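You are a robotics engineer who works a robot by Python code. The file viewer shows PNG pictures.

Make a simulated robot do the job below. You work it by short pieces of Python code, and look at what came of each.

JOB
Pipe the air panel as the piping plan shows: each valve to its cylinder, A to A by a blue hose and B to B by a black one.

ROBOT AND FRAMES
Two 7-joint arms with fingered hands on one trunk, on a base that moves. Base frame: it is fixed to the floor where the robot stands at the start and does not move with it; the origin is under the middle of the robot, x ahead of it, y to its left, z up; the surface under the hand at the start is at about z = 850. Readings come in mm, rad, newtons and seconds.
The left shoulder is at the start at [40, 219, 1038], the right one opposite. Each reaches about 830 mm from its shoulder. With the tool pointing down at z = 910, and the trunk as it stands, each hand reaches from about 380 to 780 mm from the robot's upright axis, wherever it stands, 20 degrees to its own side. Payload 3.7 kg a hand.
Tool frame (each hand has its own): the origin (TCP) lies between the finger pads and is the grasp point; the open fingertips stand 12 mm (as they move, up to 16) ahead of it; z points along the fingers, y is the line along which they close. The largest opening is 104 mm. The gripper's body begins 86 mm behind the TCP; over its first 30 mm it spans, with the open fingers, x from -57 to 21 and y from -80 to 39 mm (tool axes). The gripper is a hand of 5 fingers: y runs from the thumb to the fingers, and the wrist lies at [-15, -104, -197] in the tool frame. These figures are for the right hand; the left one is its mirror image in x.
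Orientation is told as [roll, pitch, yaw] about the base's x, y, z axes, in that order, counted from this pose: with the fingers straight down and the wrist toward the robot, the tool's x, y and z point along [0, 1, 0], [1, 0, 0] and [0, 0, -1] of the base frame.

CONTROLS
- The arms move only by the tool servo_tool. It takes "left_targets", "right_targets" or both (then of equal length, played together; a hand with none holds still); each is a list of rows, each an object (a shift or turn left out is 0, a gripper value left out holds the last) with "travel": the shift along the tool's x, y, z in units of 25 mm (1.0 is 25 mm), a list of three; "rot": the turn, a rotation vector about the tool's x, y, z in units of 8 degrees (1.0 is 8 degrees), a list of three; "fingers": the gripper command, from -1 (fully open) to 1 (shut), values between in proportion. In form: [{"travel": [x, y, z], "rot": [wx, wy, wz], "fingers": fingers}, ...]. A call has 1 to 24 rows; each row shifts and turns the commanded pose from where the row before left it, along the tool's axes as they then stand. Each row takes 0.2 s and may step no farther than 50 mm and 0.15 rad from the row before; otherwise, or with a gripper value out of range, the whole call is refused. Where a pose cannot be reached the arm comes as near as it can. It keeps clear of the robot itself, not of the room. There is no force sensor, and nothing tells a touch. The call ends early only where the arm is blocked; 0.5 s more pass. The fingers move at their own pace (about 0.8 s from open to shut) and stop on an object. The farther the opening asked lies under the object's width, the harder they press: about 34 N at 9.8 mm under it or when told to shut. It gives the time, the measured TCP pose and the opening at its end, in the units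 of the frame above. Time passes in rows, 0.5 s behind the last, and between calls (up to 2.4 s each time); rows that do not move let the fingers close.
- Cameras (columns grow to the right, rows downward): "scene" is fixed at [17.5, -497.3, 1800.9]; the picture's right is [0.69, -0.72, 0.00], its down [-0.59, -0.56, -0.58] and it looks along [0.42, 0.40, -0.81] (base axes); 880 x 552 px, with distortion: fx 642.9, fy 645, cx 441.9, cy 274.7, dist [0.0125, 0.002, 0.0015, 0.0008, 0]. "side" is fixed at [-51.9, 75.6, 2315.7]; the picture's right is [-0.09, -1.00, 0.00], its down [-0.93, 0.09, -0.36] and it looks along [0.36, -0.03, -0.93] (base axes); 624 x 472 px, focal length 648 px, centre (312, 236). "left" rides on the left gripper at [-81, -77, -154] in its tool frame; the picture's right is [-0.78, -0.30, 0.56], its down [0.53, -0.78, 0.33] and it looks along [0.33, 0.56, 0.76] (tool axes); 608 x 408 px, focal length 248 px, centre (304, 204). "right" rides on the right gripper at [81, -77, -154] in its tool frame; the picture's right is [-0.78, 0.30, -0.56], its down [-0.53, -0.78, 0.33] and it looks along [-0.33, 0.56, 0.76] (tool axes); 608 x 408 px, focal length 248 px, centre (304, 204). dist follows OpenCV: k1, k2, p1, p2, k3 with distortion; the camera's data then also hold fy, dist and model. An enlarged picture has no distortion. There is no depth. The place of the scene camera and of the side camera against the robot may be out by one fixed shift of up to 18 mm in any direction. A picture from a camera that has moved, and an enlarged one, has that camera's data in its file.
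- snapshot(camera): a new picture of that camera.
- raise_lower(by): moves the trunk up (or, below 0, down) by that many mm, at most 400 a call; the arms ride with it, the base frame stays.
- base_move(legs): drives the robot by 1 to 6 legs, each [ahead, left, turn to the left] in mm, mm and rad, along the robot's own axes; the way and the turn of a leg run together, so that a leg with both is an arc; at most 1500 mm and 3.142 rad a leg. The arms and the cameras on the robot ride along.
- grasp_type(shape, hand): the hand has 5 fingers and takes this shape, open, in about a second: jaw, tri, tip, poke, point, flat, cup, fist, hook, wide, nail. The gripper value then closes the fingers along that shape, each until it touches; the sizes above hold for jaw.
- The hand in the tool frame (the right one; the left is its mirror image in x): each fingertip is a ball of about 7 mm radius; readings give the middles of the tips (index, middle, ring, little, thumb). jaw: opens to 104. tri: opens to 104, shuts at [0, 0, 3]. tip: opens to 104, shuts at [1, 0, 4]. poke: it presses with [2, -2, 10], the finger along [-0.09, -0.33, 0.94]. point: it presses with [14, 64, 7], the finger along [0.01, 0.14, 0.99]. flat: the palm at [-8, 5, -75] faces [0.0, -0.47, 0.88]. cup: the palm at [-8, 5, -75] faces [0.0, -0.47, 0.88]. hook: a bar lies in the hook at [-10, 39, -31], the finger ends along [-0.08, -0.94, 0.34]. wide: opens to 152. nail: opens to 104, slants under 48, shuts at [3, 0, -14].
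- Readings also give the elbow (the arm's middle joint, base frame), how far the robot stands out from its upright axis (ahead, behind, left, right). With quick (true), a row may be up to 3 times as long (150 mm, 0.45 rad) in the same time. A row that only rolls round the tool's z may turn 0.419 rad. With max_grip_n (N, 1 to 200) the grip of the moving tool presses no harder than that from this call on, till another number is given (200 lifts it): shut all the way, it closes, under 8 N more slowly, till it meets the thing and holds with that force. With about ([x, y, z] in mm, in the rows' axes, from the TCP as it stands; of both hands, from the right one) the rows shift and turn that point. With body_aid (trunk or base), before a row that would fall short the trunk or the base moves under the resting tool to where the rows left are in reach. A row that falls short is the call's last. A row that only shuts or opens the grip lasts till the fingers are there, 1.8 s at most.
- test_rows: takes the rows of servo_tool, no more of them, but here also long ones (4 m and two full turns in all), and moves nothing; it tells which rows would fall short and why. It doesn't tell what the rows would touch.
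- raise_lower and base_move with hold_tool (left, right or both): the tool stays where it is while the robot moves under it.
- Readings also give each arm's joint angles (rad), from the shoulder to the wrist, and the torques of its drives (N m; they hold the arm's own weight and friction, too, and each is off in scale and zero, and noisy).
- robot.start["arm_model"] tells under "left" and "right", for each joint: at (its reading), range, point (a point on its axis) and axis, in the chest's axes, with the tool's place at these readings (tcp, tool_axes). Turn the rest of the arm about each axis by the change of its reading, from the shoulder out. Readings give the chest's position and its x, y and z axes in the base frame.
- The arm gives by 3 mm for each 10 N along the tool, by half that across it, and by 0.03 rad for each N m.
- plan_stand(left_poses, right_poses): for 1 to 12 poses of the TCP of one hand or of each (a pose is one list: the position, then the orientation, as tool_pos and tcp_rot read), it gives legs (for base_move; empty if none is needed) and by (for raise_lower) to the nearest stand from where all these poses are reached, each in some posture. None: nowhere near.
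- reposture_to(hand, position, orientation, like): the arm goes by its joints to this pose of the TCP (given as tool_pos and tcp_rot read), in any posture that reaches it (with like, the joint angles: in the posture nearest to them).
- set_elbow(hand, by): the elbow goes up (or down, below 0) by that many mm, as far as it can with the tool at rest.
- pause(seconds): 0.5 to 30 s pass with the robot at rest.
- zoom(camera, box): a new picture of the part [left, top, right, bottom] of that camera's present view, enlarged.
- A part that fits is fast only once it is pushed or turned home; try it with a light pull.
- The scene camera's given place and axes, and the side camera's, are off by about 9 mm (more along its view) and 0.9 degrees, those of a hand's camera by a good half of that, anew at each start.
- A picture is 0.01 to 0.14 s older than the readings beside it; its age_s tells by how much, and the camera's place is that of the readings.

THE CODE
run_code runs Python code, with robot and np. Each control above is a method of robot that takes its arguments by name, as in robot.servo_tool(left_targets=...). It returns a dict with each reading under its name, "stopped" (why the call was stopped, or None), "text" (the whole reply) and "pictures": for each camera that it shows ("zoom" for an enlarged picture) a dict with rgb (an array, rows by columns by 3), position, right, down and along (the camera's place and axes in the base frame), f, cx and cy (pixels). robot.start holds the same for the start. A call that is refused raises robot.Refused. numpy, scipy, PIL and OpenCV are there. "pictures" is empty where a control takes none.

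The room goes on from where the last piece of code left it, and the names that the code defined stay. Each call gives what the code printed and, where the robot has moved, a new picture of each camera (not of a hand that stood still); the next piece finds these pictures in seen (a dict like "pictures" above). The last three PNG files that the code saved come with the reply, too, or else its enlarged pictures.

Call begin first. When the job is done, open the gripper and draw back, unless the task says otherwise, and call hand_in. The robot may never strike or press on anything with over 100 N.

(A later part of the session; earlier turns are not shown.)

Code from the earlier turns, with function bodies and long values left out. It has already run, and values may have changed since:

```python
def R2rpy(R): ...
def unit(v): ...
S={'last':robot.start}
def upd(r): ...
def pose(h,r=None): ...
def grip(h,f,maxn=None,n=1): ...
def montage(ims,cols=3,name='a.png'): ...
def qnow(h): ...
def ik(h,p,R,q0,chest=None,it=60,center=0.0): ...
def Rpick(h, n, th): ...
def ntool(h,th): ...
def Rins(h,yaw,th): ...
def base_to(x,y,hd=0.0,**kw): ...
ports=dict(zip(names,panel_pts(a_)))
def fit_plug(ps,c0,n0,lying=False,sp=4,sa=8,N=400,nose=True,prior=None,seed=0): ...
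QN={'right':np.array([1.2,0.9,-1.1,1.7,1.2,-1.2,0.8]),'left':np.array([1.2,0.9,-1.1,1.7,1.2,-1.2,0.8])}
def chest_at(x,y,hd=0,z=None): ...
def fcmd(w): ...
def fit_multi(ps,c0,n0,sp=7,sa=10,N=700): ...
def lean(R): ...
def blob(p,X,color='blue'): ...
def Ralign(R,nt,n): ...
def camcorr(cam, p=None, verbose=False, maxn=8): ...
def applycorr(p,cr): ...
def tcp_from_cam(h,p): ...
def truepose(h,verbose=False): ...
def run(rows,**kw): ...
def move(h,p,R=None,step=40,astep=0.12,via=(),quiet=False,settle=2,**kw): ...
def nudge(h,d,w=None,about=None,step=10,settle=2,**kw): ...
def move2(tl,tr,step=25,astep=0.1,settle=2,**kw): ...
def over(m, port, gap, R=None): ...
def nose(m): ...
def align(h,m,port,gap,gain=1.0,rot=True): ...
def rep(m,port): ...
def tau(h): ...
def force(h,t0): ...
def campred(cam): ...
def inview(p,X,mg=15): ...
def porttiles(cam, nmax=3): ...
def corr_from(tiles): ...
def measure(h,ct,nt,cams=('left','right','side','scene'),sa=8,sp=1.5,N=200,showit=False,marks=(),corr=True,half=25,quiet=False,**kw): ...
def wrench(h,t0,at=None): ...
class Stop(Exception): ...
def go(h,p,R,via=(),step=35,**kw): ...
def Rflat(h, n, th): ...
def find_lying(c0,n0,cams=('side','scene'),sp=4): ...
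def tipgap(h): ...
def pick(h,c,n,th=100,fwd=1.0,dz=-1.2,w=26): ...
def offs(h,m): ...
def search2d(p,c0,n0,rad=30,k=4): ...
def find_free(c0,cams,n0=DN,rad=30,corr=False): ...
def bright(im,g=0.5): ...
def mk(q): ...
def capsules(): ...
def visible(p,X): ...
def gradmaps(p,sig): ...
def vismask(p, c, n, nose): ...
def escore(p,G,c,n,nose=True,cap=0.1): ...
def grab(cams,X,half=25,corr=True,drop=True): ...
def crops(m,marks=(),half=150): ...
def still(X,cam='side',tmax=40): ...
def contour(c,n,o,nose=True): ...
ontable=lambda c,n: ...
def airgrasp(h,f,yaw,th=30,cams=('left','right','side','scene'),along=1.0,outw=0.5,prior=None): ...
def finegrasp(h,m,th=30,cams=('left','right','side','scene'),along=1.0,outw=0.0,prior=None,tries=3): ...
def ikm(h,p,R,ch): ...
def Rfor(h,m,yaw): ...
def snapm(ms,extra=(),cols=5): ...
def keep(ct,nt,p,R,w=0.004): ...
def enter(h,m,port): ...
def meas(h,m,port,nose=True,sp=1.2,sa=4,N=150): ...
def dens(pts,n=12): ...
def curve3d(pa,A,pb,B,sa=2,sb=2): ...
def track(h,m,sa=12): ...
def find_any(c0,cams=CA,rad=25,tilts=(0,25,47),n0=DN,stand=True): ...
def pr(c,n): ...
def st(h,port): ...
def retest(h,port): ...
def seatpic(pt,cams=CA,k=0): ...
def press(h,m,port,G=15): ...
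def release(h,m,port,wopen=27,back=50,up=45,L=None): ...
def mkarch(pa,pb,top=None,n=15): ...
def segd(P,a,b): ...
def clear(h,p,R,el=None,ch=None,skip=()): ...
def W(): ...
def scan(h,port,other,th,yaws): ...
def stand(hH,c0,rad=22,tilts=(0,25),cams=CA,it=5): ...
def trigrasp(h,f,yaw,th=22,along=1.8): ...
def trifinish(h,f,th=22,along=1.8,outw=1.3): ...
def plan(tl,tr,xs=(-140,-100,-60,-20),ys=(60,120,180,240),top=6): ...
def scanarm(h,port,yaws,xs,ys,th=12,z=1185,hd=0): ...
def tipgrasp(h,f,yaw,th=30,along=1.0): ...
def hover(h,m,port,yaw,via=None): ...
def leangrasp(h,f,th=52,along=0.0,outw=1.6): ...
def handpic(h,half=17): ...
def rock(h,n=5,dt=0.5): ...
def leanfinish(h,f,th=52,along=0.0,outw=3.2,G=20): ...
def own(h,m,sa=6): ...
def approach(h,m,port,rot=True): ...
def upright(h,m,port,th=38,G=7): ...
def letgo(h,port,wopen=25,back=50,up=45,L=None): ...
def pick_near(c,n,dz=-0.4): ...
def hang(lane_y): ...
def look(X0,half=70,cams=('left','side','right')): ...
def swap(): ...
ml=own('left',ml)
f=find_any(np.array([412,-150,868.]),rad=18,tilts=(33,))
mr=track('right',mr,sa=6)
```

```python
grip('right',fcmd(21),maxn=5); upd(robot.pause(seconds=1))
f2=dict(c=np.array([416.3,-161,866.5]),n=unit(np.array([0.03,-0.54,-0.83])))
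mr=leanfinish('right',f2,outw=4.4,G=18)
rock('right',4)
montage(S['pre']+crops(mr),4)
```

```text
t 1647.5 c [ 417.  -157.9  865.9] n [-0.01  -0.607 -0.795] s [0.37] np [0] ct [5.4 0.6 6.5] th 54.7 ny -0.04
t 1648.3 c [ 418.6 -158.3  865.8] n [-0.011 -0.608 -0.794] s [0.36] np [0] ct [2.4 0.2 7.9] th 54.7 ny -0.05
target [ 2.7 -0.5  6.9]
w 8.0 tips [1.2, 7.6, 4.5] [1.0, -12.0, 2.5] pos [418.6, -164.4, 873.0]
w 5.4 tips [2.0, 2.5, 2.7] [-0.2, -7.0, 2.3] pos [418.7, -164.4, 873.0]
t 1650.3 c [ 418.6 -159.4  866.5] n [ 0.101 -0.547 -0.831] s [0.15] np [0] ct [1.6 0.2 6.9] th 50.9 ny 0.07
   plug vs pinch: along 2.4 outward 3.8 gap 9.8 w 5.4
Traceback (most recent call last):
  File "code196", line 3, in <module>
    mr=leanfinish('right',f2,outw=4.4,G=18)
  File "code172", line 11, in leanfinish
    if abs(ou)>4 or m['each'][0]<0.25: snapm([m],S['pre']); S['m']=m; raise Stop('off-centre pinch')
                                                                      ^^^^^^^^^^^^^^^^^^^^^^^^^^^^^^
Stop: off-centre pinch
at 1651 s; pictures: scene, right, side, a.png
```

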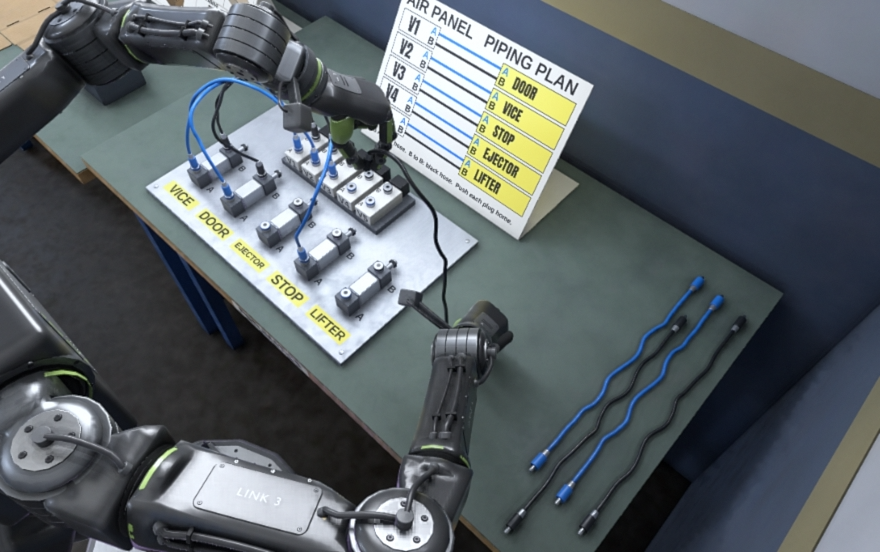

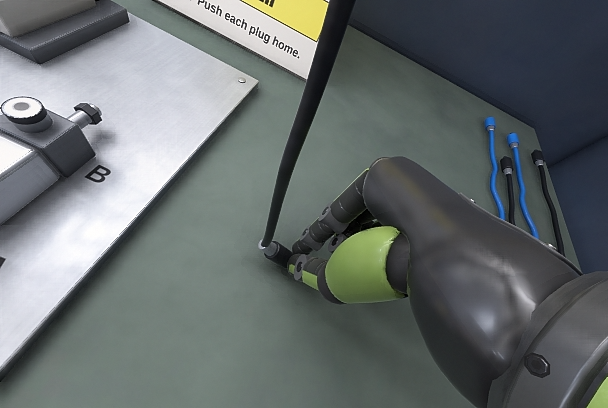

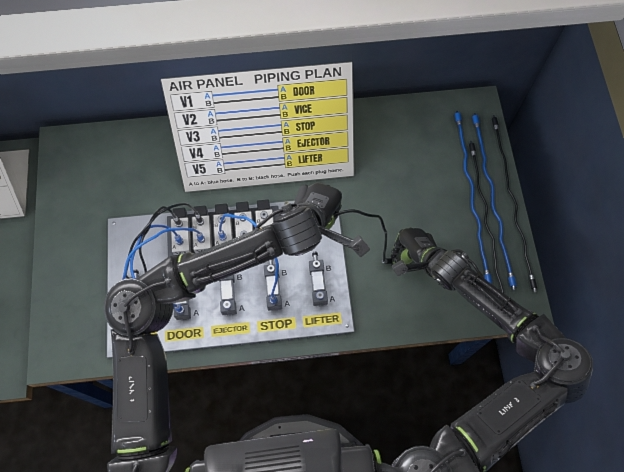

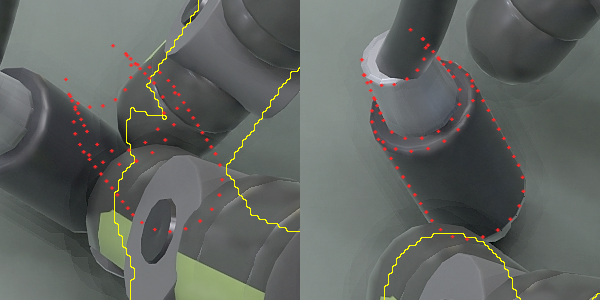

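```python
grip('right',fcmd(30),maxn=10)
p,R=pose('right'); go('right',p+[0,-25,30],R,step=10); upd(robot.pause(seconds=1))
f=find_any(np.array([416,-150,866.]),rad=16,tilts=(33,50))
snapm([f])
```

```text
free plug [ 409.3 -159.6  871.3] [ 0.005 -0.117 -0.993] 0.21 tilt 7 nose z 851.4
at 1658 s; pictures: scene, right, side, a.png
```

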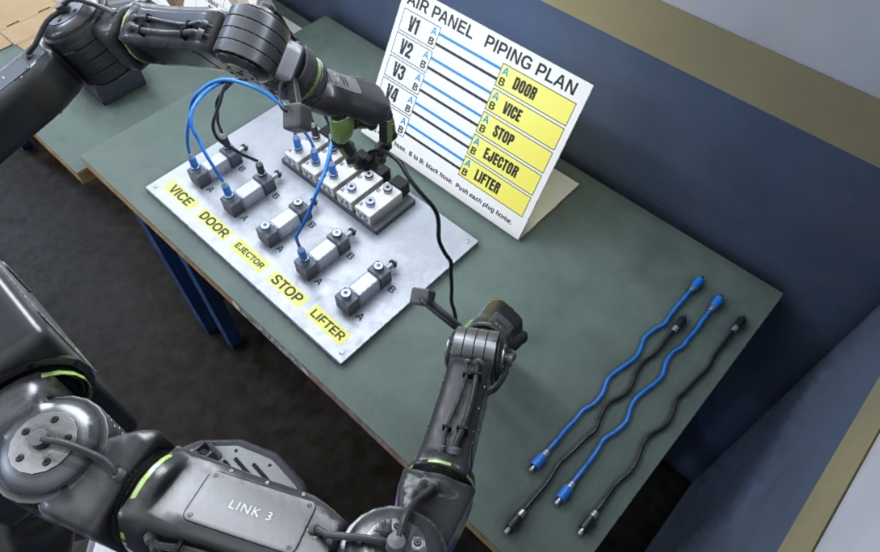

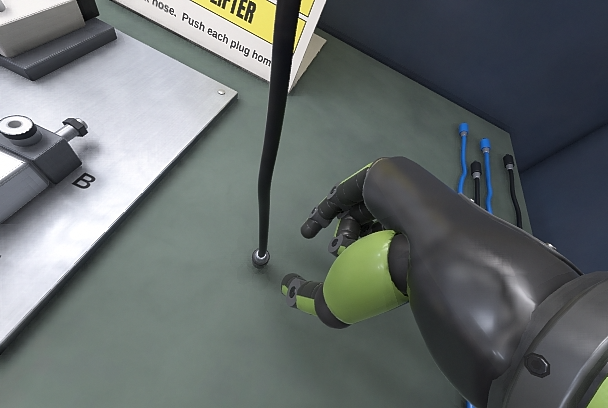

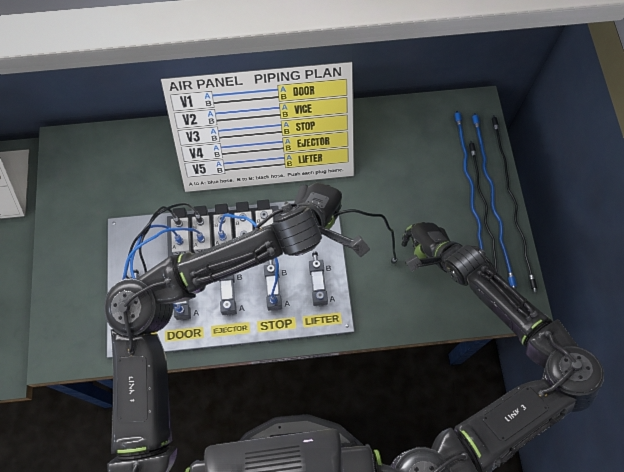

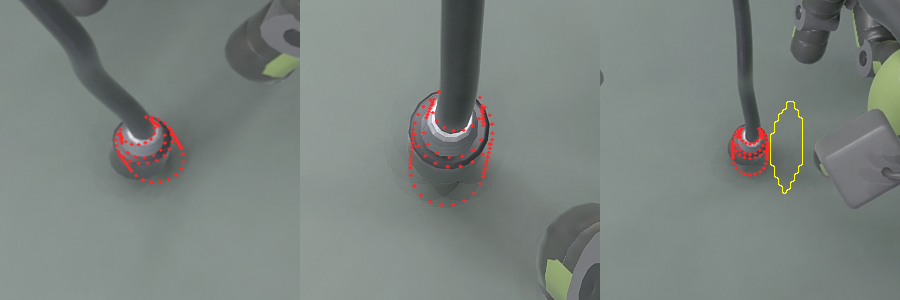

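```python
nudge('left',np.array([0,22,-4.]),step=4); upd(robot.pause(seconds=1))
f=find_any(np.array([412,-145,868.]),rad=16,tilts=(0,25,45))
snapm([f])
```

```text
free plug [ 414.  -145.6  871.6] [ 0.029 -0.617 -0.786] 0.29 tilt 38 nose z 855.9
at 1660 s; pictures: scene, left, side, a.png
```

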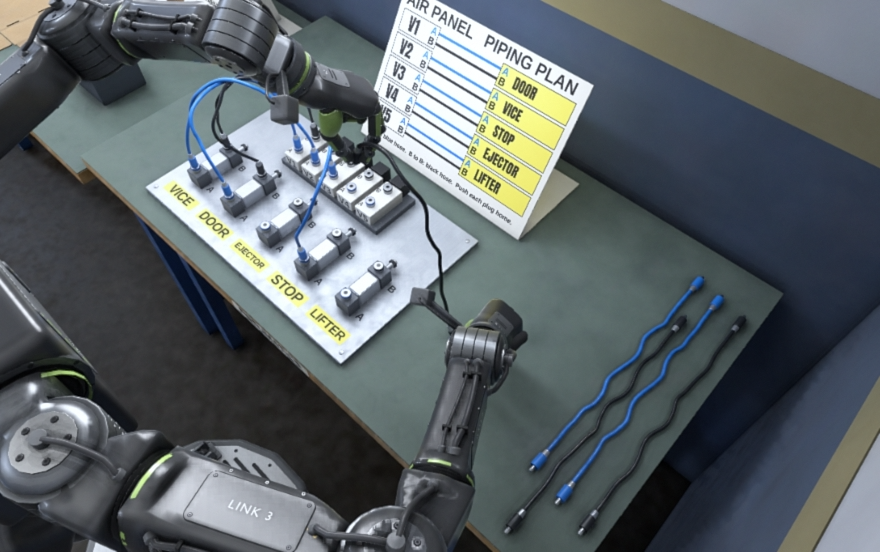

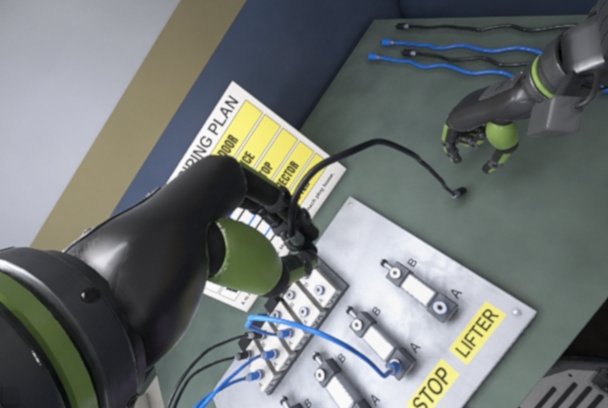

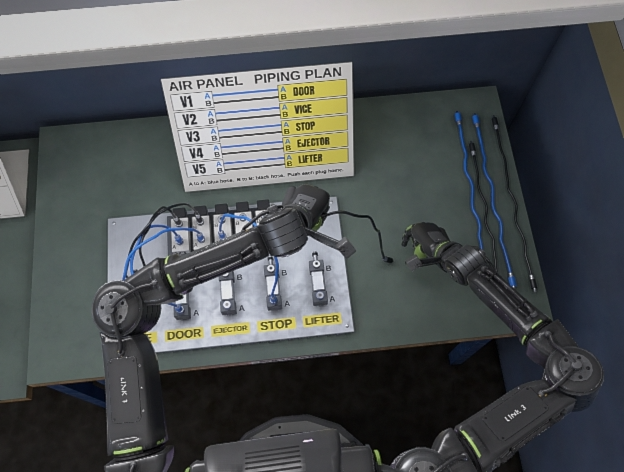

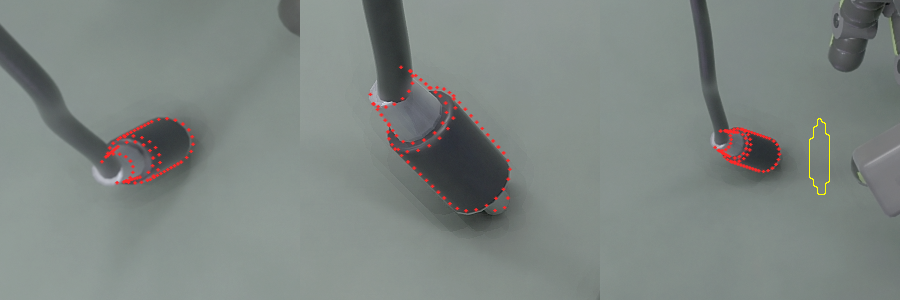

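```python
c,n,s=fit_plug(f['ps'],np.array([417,-147,865.]),unit(np.array([0.02,-0.7,-0.7])),sp=2,sa=8,N=400,prior=lambda c,n:3*ontable(c,n)); print(c,n,s)
f=dict(c=c,n=n)
def leanapp(h,f,th=52,outw=3.5):
    nt=ntool(h,th); out=unit(np.cross([0,1,0],nt))*(1 if h=='right' else -1)
    R=Rpick(h,f['n'],th); tg=np.array([0,-0.5,3.4])+outw*out
    print('rpy',np.degrees(R2rpy(R)).round(0)); pp=f['c']-R@tg
    go(h,pp,R,via=[(pp-R[:,2]*30,R),(pp-R[:,2]*15,R)],step=14)
    grip(h,fcmd(21),maxn=5)
leanapp('right',f)
mr=leanfinish('right',f,outw=3.4,G=17)
rock('right',4)
montage(S['pre']+crops(mr),4)
```

```text
[ 416.782 -146.64   864.933] [-0.001 -0.664 -0.747] 0.2662857740092641
rpy [10.  0. -0.]
t 1664.3 c [ 418.4 -146.6  865.8] n [-0.077 -0.593 -0.802] s [0.34] np [0] ct [ 4.7 -1.1  6. ] th 46.6 ny -0.07
t 1666.2 c [ 419.3 -146.   865.7] n [-0.121 -0.598 -0.793] s [0.35] np [0] ct [ 2.7 -0.1  6.3] th 47.1 ny -0.12
target [ 2.1 -0.5  6.1]
w 5.0 tips [1.2, 10.1, 4.3] [0.0, -12.4, 3.1] pos [418.3, -149.4, 870.6]
w 3.2 tips [1.1, 8.0, 4.1] [0.0, -11.6, 2.4] pos [418.3, -149.3, 871.0]
t 1668.1 c [ 418.5 -144.9  864.6] n [-0.053 -0.678 -0.733] s [0.22] np [0] ct [ 3.6 -1.   7.8] th 52.9 ny -0.05
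   plug vs pinch: along 0.2 outward 5.4 gap 19.7 w 3.2
Traceback (most recent call last):
  File "code199", line 10, in <module>
    mr=leanfinish('right',f,outw=3.4,G=17)
  File "code172", line 11, in leanfinish
    if abs(ou)>4 or m['each'][0]<0.25: snapm([m],S['pre']); S['m']=m; raise Stop('off-centre pinch')
                                                                      ^^^^^^^^^^^^^^^^^^^^^^^^^^^^^^
Stop: off-centre pinch
at 1668 s; pictures: scene, right, side, a.png
```

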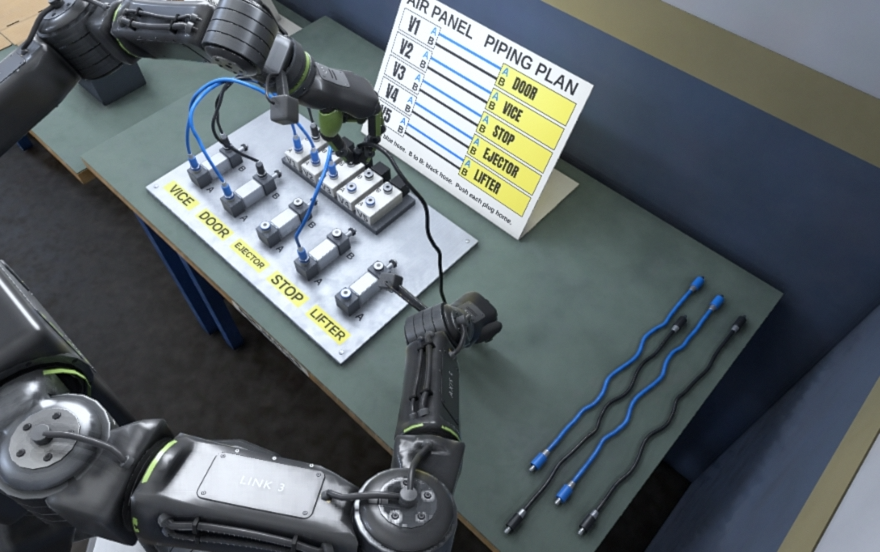

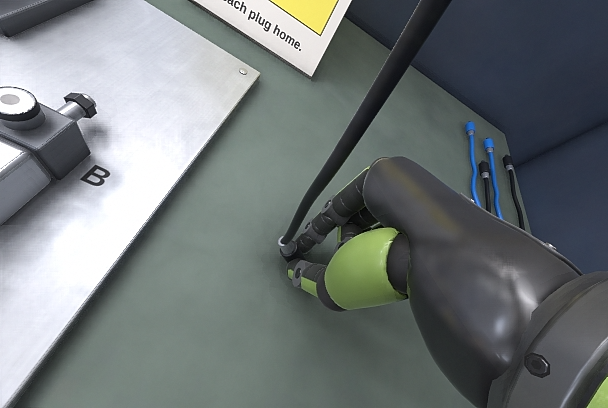

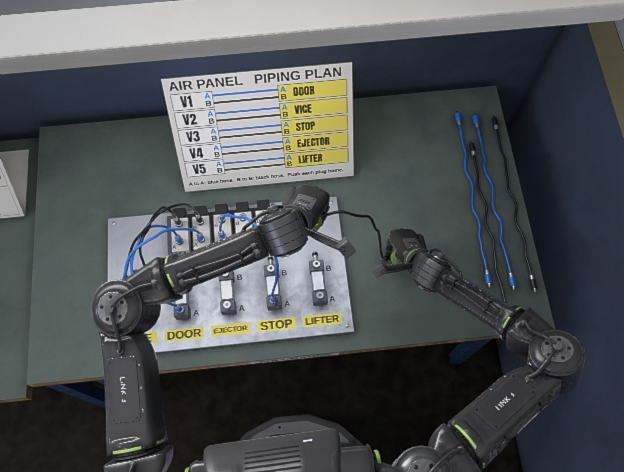

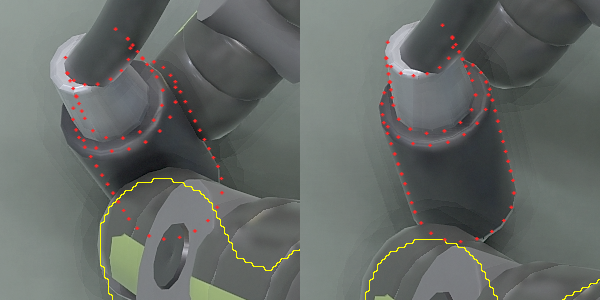

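```python
grip('right',fcmd(21),maxn=5); upd(robot.pause(seconds=1))
f2=dict(c=np.array([419,-146,865.5]),n=unit(np.array([-0.08,-0.62,-0.78])))
mr=leanfinish('right',f2,outw=2.0,G=17)
rock('right',4)
montage(S['pre']+crops(mr),4)
```

```text
t 1670.4 c [ 419.5 -145.8  865.7] n [-0.038 -0.609 -0.792] s [0.34] np [0] ct [2.9 0.1 6.3] th 47.7 ny -0.03
t 1671.3 c [ 419.4 -145.   865.5] n [-0.036 -0.61  -0.792] s [0.35] np [0] ct [ 1.  -0.9  3.8] th 47.7 ny -0.03
t 1672.2 c [ 417.6 -145.1  865.7] n [-0.045 -0.594 -0.803] s [0.35] np [0] ct [ 1.8 -0.6  3.5] th 46.7 ny -0.04
t 1673.1 c [ 418.7 -146.6  865.7] n [-0.057 -0.606 -0.794] s [0.34] np [0] ct [0.5 0.2 5.3] th 47.6 ny -0.06
target [ 1.2 -0.5  5. ]
w 7.8 tips [1.1, 10.7, 3.4] [-0.1, -11.6, 3.0] pos [418.9, -146.0, 869.5]
w 8.0 tips [1.1, 11.4, 3.5] [-0.1, -11.6, 3.0] pos [418.9, -146.1, 869.4]
t 1675.1 c [ 419.3 -145.9  865.9] n [-0.051 -0.6   -0.798] s [0.32] np [0] ct [1.3 0.8 5.1] th 47.1 ny -0.05
   plug vs pinch: along 0.7 outward 1.9 gap 23.0 w 8.0
w 7.1 tips [4.5, 11.0, 4.1] [-4.8, -8.7, 2.6] pos [418.9, -146.0, 869.4]
diff [3.6, 5.7, 6.7] thumb x [np.float64(2.7), np.float64(1.7), np.float64(1.3), np.float64(1.3)] w [np.float64(8.1), np.float64(7.3), np.float64(7.3), np.float64(7.4)]
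at 1678 s; pictures: scene, right, side, a.png
```

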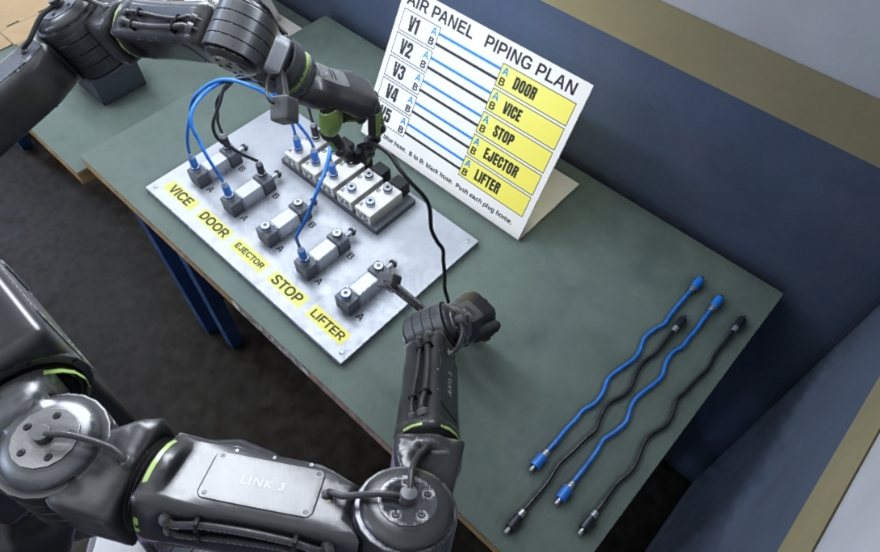

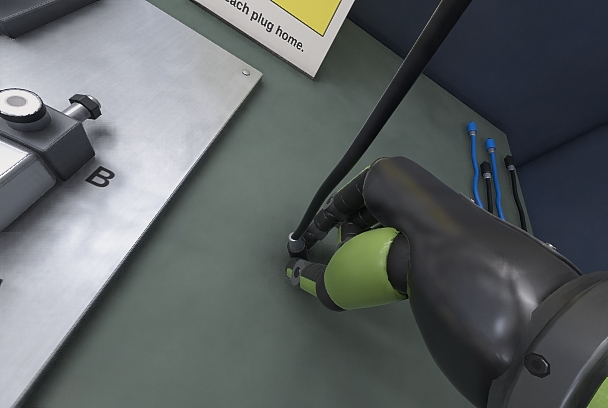

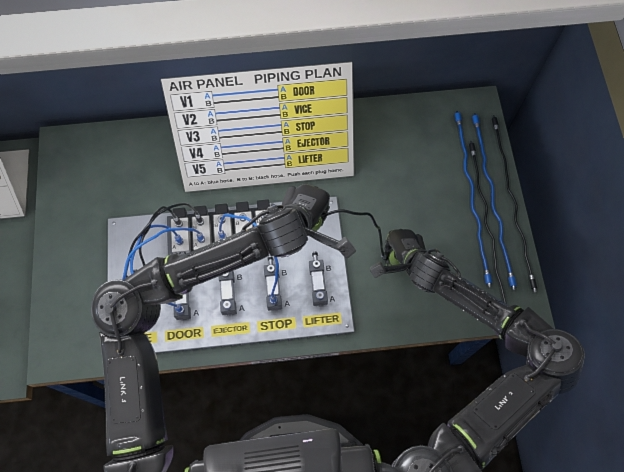

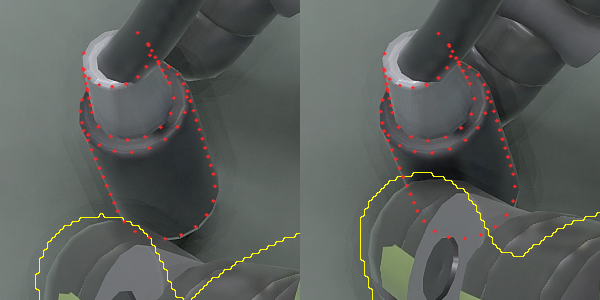

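```python
rock('right',5)
mr=track('right',mr,sa=6); snapm([mr])
```

```text
diff [7.4, 2.5, 19.6, 16.2] thumb x [np.float64(-3.7), np.float64(1.9), np.float64(1.9), np.float64(-3.4), np.float64(1.7)] w [np.float64(6.7), np.float64(8.0), np.float64(7.0), np.float64(6.8), np.float64(7.3)]
t 1682.1 c [ 419.4 -143.9  866.4] n [-0.161 -0.593 -0.789] s [0.27, 0.23, 0.18] np [0, 0] ct [3.3 0.9 5.2] th 47.1 ny -0.16
   plug vs pinch: along -0.5 outward 2.5 gap 21.8 w 7.3
at 1682 s; pictures: scene, side, a.png
```

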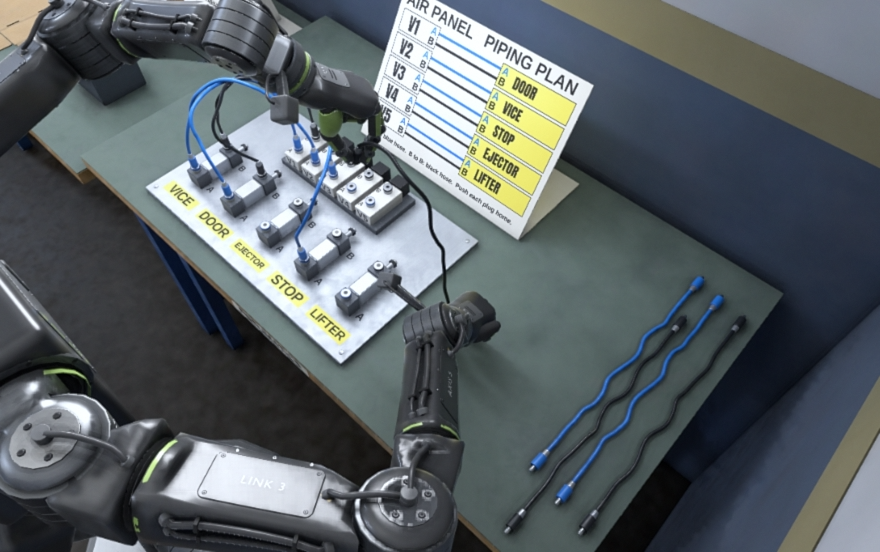

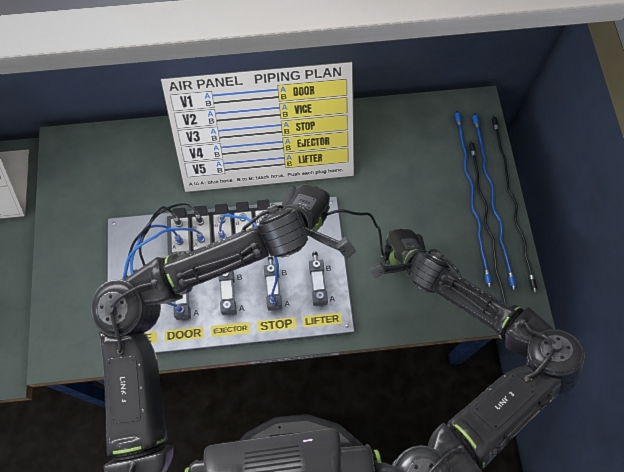

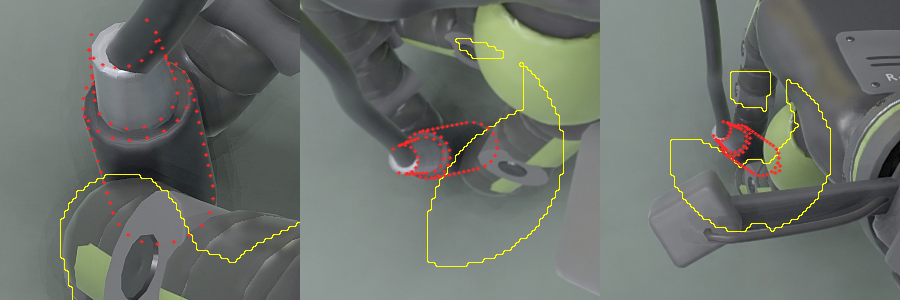

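```python
grip('right',1,maxn=11)
rock('right',6)
mr=track('right',mr,sa=6); snapm([mr])
```

```text
diff [3.6, 4.7, 2.8, 10.1, 7.2] thumb x [np.float64(1.0), np.float64(1.0), np.float64(1.0), np.float64(1.0), np.float64(-0.5), np.float64(-0.1)] w [np.float64(7.8), np.float64(7.8), np.float64(6.9), np.float64(7.8), np.float64(7.9), np.float64(7.3)]
t 1685.5 c [ 418.2 -144.9  866.9] n [-0.072 -0.591 -0.803] s [0.28, 0.22, 0.21] np [0, 0] ct [ 2.4 -0.1  4.7] th 46.6 ny -0.07
   plug vs pinch: along -0.6 outward 2.1 gap 22.7 w 7.3
at 1685 s; pictures: scene, side, a.png
```

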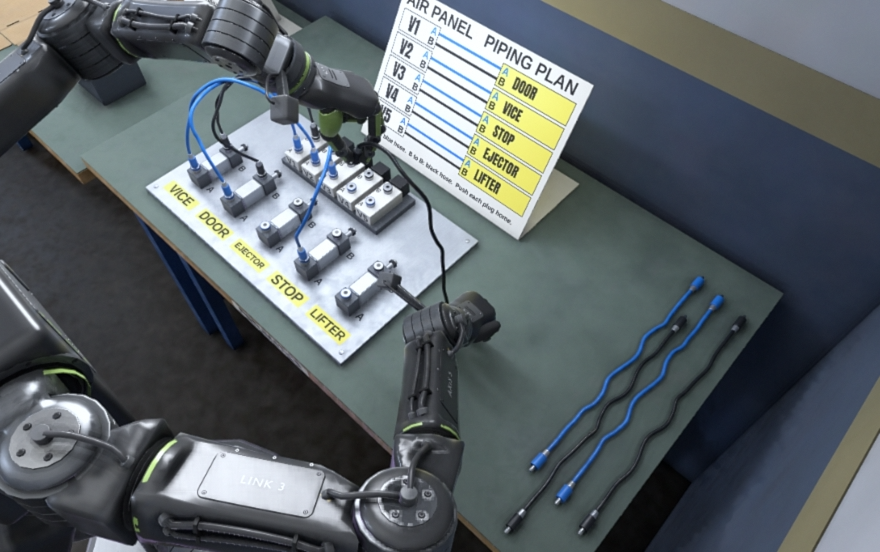

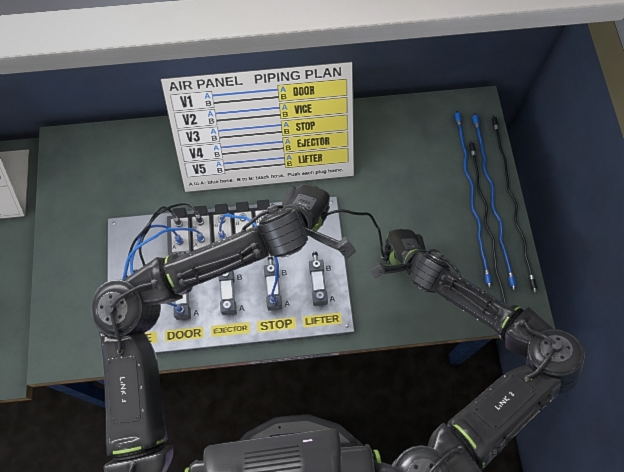

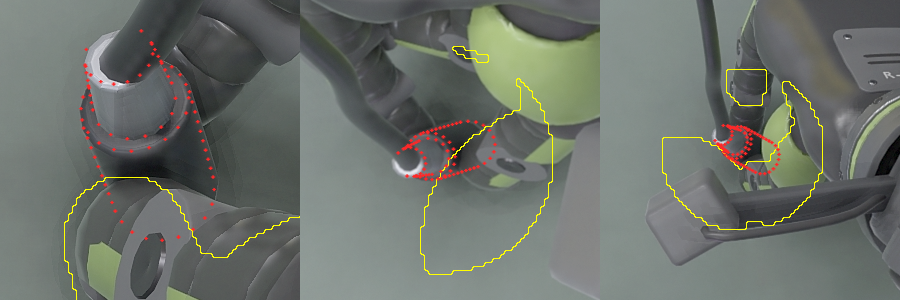

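```python
nudge('right',np.array([0,0,18.]),step=6)
rock('right',5)
mr=own('right',mr); offs('right',mr); snapm([mr])
```

```text
diff [4.7, 3.1, 7.6, 5.7] thumb x [np.float64(0.7), np.float64(1.1), np.float64(1.1), np.float64(1.1), np.float64(1.1)] w [np.float64(7.7), np.float64(7.7), np.float64(7.7), np.float64(7.7), np.float64(7.7)]
right t 1689.1 ct [2.9 0.2 4.5] th 45 ny -0.06 [0.34] w 7.7 thumb [1.1, -10.6, 2.6]
   plug vs pinch: along -0.4 outward 2.0 gap 21.1 w 7.7
at 1689 s; pictures: scene, right, side, a.png
```

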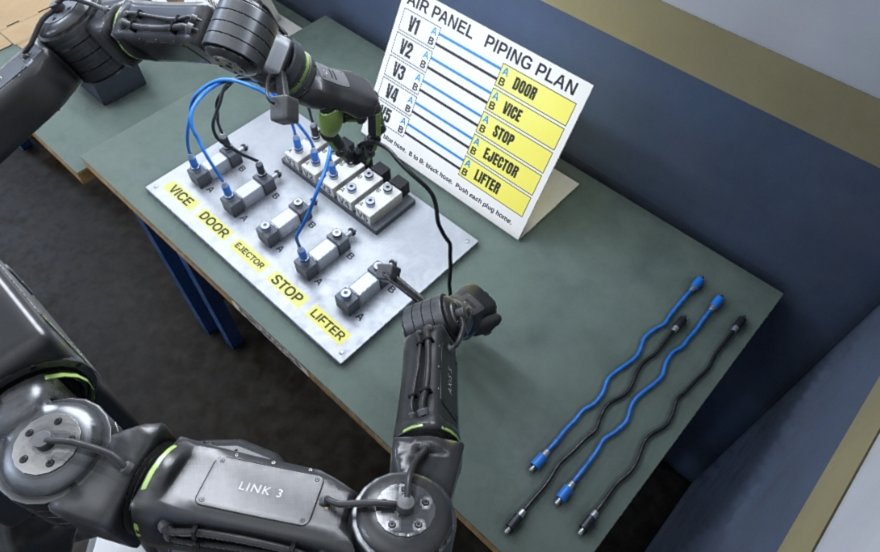

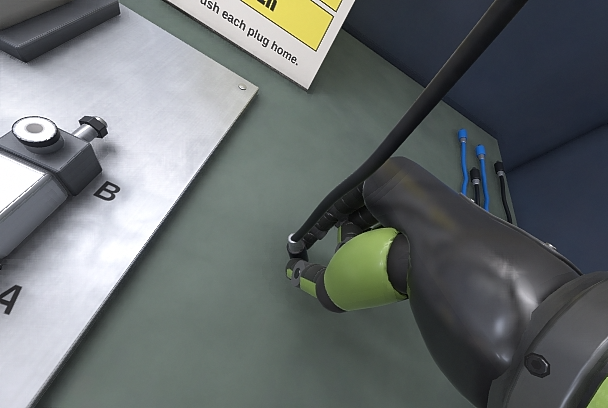

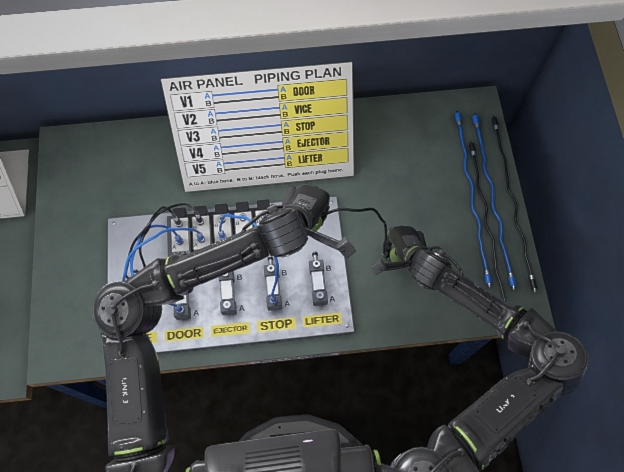

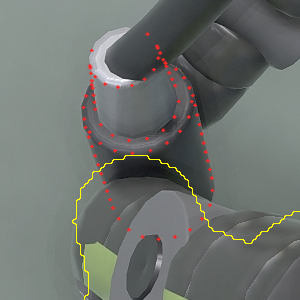

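```python
move2((np.array([370,25,1155.]),Rins('left',-15,5)),(np.array([430,-150,960.]),Rins('right',10,32)),step=15); mr=own('right',mr)
move2((np.array([345,45,1135.]),Rins('left',0,15)),(np.array([445,-125,1025.]),Rins('right',15,44)),step=15); mr=own('right',mr); ml=own('left',ml)
base_to(-110,190); mr=own('right',mr)
print(pose('left')[0],pose('right')[0])
for yaw in (35,42,50,58):
    R=Rfor('right',mr,yaw); p=ports['V3B']+[0,0,12]-R@mr['ct']; print(yaw,clear('right',p,R))
```

```text
move2 err [0.5 2.4 0. ] [1.8 0.4 0.7]
right t 1690.6 ct [3.2 0.4 4.6] th 44 ny -0.05 [0.38] w 7.8 thumb [1.1, -10.6, 2.6]
move2 err [ 1.2 -2.4 -0.4] [ 2.1  0.  -1.6]
right t 1692.3 ct [3.1 0.5 4.7] th 44 ny -0.06 [0.41] w 7.8 thumb [1.1, -10.6, 2.6]
left t 1692.3 ct [-0.2  0.5  4.1] th 10 ny -0.17 [0.39] w 4.5 thumb [0.1, -10.8, 3.2]
base [-111.3, 189.9, -0.0]
right t 1694.0 ct [3.1 0.2 4.6] th 45 ny -0.10 [0.39] w 7.8 thumb [1.1, -10.6, 2.6]
[ 348.4  112.6 1135.9] [ 446.4  -59.9 1025.5]
35 ([(13, 'cam', 'V3A'), (24, 'thumb', 'V3A'), (29, 'index', 'V2B'), (29, 'stalk', 'V3A')], array([ 236.,   16., 1121.]))
42 ([(25, 'cam', 'V3A'), (27, 'index', 'V2B'), (27, 'thumb', 'V3A'), (41, 'stalk', 'V3A')], array([ 236.,   20., 1122.]))
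50 ([(25, 'index', 'V2B'), (29, 'thumb', 'V3A'), (38, 'cam', 'V3A'), (40, 'middle', 'V2B')], array([ 236.,   21., 1123.]))
58 ([(23, 'index', 'V2B'), (32, 'thumb', 'V3A'), (37, 'middle', 'V2B'), (40, 'fore', 'V3A')], array([ 236.,   23., 1126.]))
at 1694 s; pictures: scene, right, left, side, 3773_zoom.png, 3774_zoom.png, 3776_zoom.png
```

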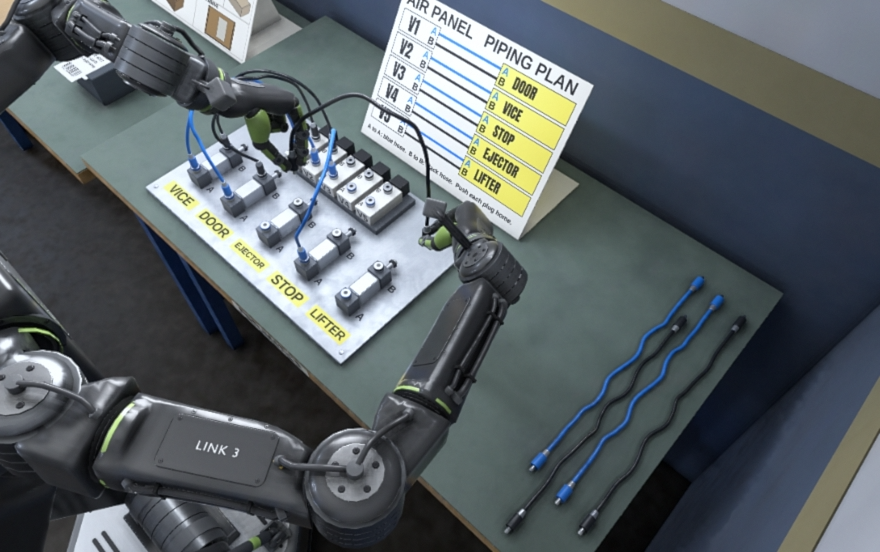

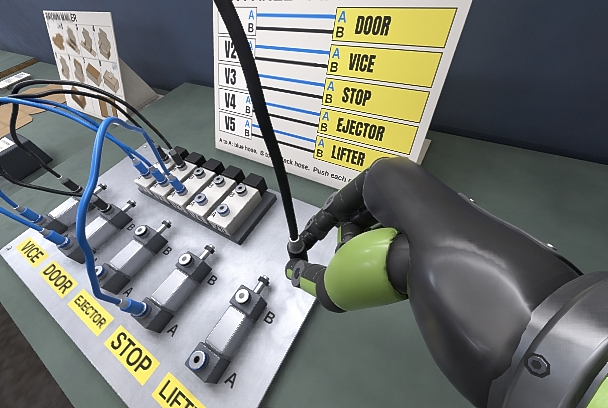

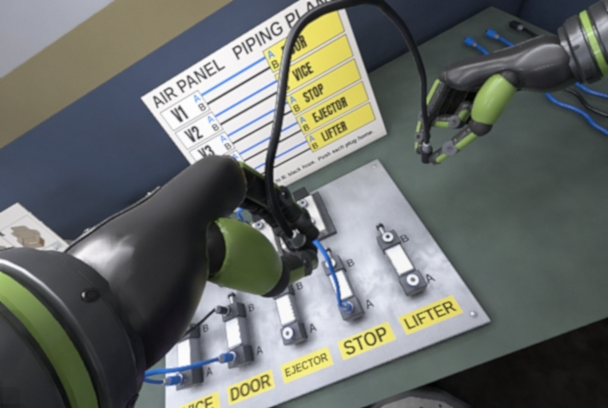

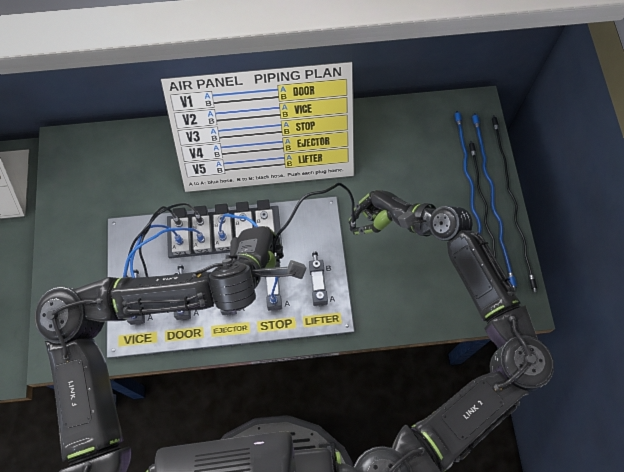

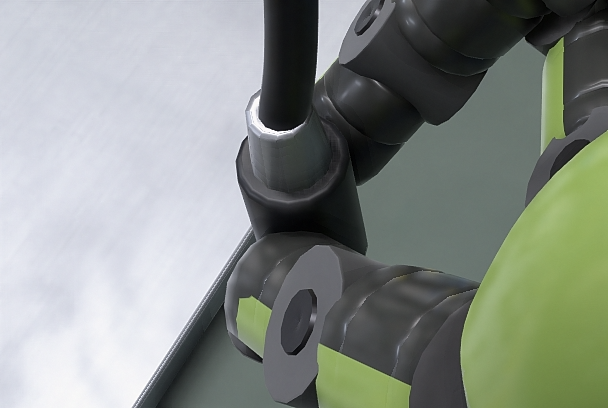

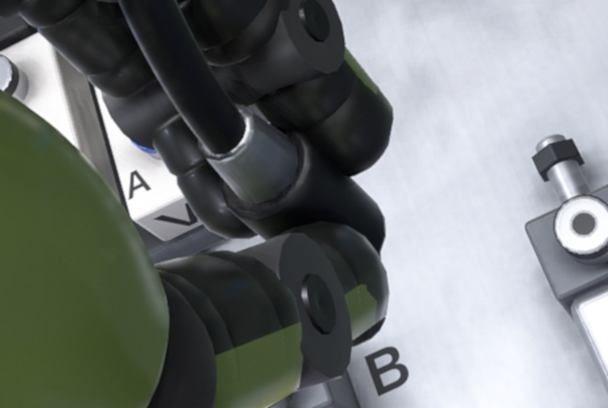

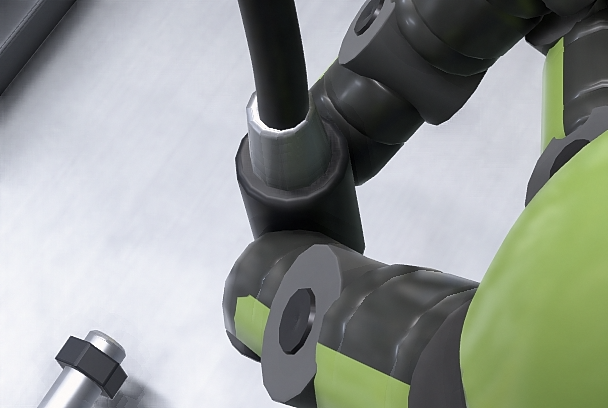

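```python
move2((np.array([335,170,1125.]),Rins('left',10,18)),(np.array([510,60,1005.]),Rins('right',40,45)),step=15); mr=own('right',mr)
move2((np.array([335,215,1110.]),Rins('left',15,20)),(np.array([540,175,975.]),Rins('right',50,45)),step=15); mr=own('right',mr)
mr=hover('right',mr,'V3B',50); snapm([mr])
```

```text
move2 err [0.9 0.8 0.5] [ 0.2 -1.2 -0.9]
right t 1698.2 ct [3.1 0.4 4.9] th 43 ny -0.07 [0.42] w 7.5 thumb [1.3, -11.8, 3.0]
right hand would fall short: row 2, 3, 4, 5, 6, 7, 8, 9 (row 2: the arm is stretched; short by 5.0 mm and 0.0 rad; no clear posture reaches the last pose from here; it does with the base 100.0 mm ahead and 0.0 to the left; it does with the tool turned by [-0.035, -0.454, -0.262] rad about the base axes; with body_aid the robot looks for a place from which the rows are in reach)
left fingertips at the last pose, as now bent (base frame): [[345.0, 208.0, 1110.0], [341.0, 223.0, 1104.0], [318.0, 258.0, 1163.0], [313.0, 270.0, 1164.0], [324.0, 211.0, 1107.0]]
right fingertips at the last pose, as now bent (base frame): [[544.0, 183.0, 972.0], [575.0, 141.0, 1009.0], [587.0, 128.0, 1003.0], [595.0, 120.0, 999.0], [531.0, 164.0, 972.0]]
Traceback (most recent call last):
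  File "code205", line 2, in <module>
    move2((np.array([335,215,1110.]),Rins('left',15,20)),(np.array([540,175,975.]),Rins('right',50,45)),step=15); mr=own('right',mr)
    ~~~~~^^^^^^^^^^^^^^^^^^^^^^^^^^^^^^^^^^^^^^^^^^^^^^^^^^^^^^^^^^^^^^^^^^^^^^^^^^^^^^^^^^^^^^^^^^^^^^^^^^^^^^^
  File "code41", line 9, in move2
    if 'fall short' in t: print(t); raise Exception('short')
                                    ^^^^^^^^^^^^^^^^^^^^^^^^
Exception: short
at 1701 s; pictures: scene, right, left, side, 3780_zoom.png
```

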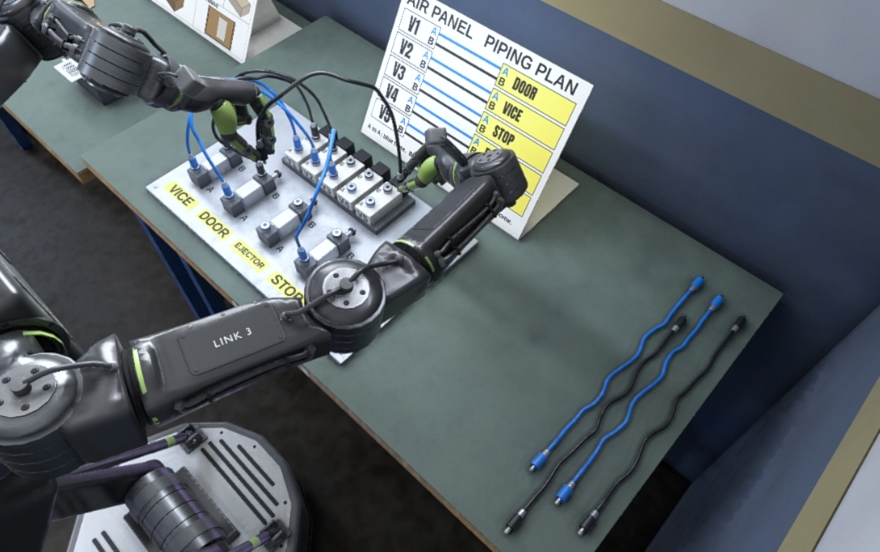

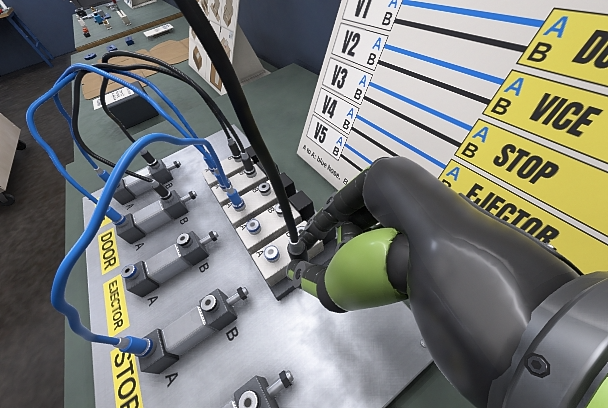

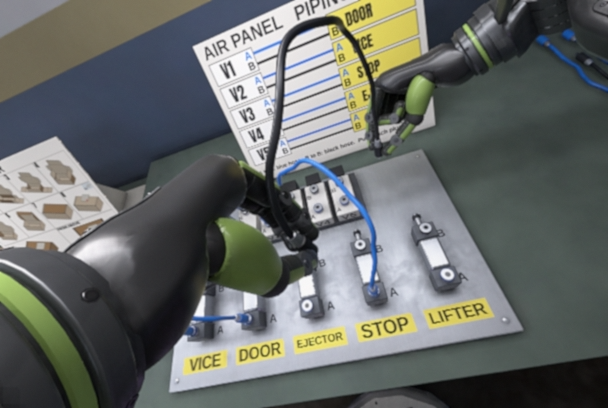

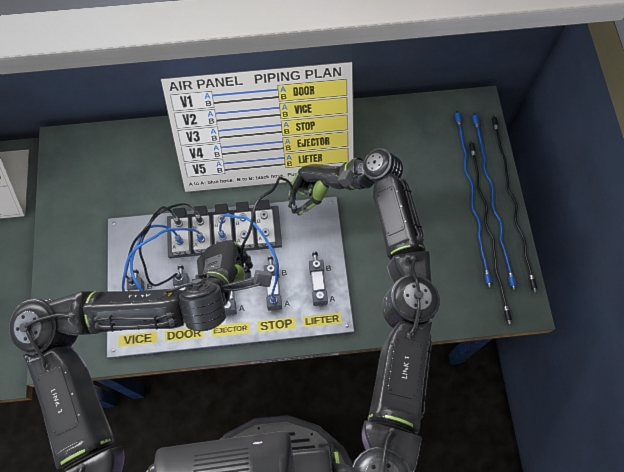

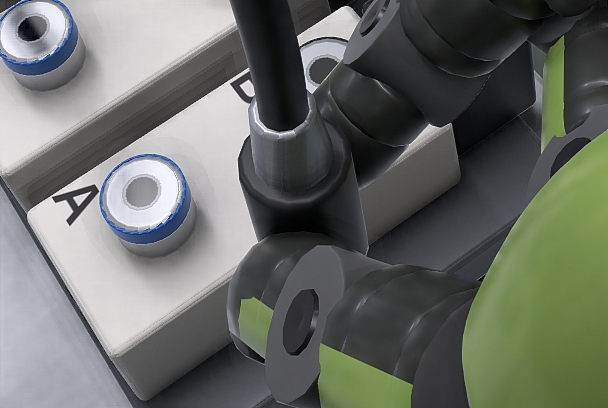

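```python
def plan2(targets,xs=(-110,-80,-50,-20),ys=(100,150,200,250),top=8):
    out=[]
    for x in xs:
        for y in ys:
            ch=chest_at(x,y,0,1185); r=[]
            for h,p,R in targets:
                q,e,m,el=ik(h,p,R,QN[h],ch,it=40,center=0.4); r.append((round(float(m),2) if e<2 else -1,round(float(q[3]),2),clear(h,p,R,el=el)[0][0][0]))
            out.append((min(a[0] for a in r),x,y,r))
    out.sort(key=lambda o:-o[0])
    for o in out[:top]: print(o)
plan2([('right',ports['V3B']+[0,0,42],Rins('right',48,44)),('right',ports['V3B']+[0,0,8],Rins('right',48,38)),('left',np.array([335,215,1110.]),Rins('left',15,20)),('left',ports['STOPB']+[0,0,10],Rins('left',5,10))])
print(qnow('right').round(2))
```

```text
(0.34, -50, 250, [(0.52, 0.57, 19), (0.55, 0.66, 16), (0.34, 2.17, 95), (0.39, 1.67, 8)])
(0.26, -20, 250, [(0.63, 0.9, 19), (0.67, 0.95, 16), (0.26, 2.25, 95), (0.32, 1.76, -11)])
(0.23, -50, 200, [(0.41, 0.5, 19), (0.44, 0.59, 16), (0.23, 2.28, 95), (0.38, 1.82, 8)])
(0.15, -50, 150, [(0.26, 0.29, 19), (0.3, 0.43, 16), (0.15, 2.37, 95), (0.4, 1.94, 8)])
(0.15, -20, 200, [(0.56, 0.86, 19), (0.57, 0.9, 16), (0.15, 2.37, 95), (0.32, 1.91, -10)])
(0.06, -20, 150, [(0.44, 0.77, 19), (0.45, 0.81, 16), (0.06, 2.46, 95), (0.33, 2.04, -2)])
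(0.0, -20, 100, [(0.3, 0.62, 19), (0.31, 0.66, 16), (0.0, 2.51, 95), (0.37, 2.14, 8)])
(-1, -110, 100, [(-1, 0.43, 19), (-1, 0.43, 16), (0.29, 2.22, 95), (0.55, 1.81, 8)])
[ 1.44  0.38 -1.39  0.49  2.36 -1.36 -0.45]
at 1701 s; pictures: none, as the robot has not moved
```

```python
base_to(-50,245,hold_tool='both'); mr=own('right',mr); print(pose('left')[0],pose('right')[0])
move2((np.array([335,215,1110.]),Rins('left',15,20)),(np.array([535,175,975.]),Rins('right',48,44)),step=15); mr=own('right',mr)
mr=hover('right',mr,'V3B',48); snapm([mr])
```

```text
base [-51.2, 241.3, 0.0]
right t 1706.6 ct [2.8 0.1 4.8] th 43 ny -0.04 [0.41] w 7.5 thumb [-0.2, -12.1, 2.9]
[ 332.7  169.  1123.9] [ 507.8   62.  1004.4]
move2 err [-0.3 -1.  -0.5] [ 0.4 -0.5 -2.1]
right t 1712.7 ct [3.3 0.1 5.1] th 41 ny -0.04 [0.4] w 6.3 thumb [-0.2, -12.1, 2.9]
t 1712.7 c [531.  180.  974.6] n [-0.069  0.019 -0.997] s [0.4, 0.34, 0.4, 0.34] np [2, 10] ct [3.3 0.5 5.6] th 40.5 ny -0.03
clear [(26, 'cam', 'V3A'), (26, 'index', 'V2B'), (29, 'thumb', 'V3A'), (42, 'stalk', 'V3A')]
t 1722.3 c [538.2 234.  952.4] n [ 0.015 -0.003 -1.   ] s [0.38, 0.24, 0.37, 0.33] np [1, 10] ct [3.  0.3 6. ] th 41.4 ny -0.02
w 4.5 6.5
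at 1725 s; pictures: scene, right, left, side, a.png
```

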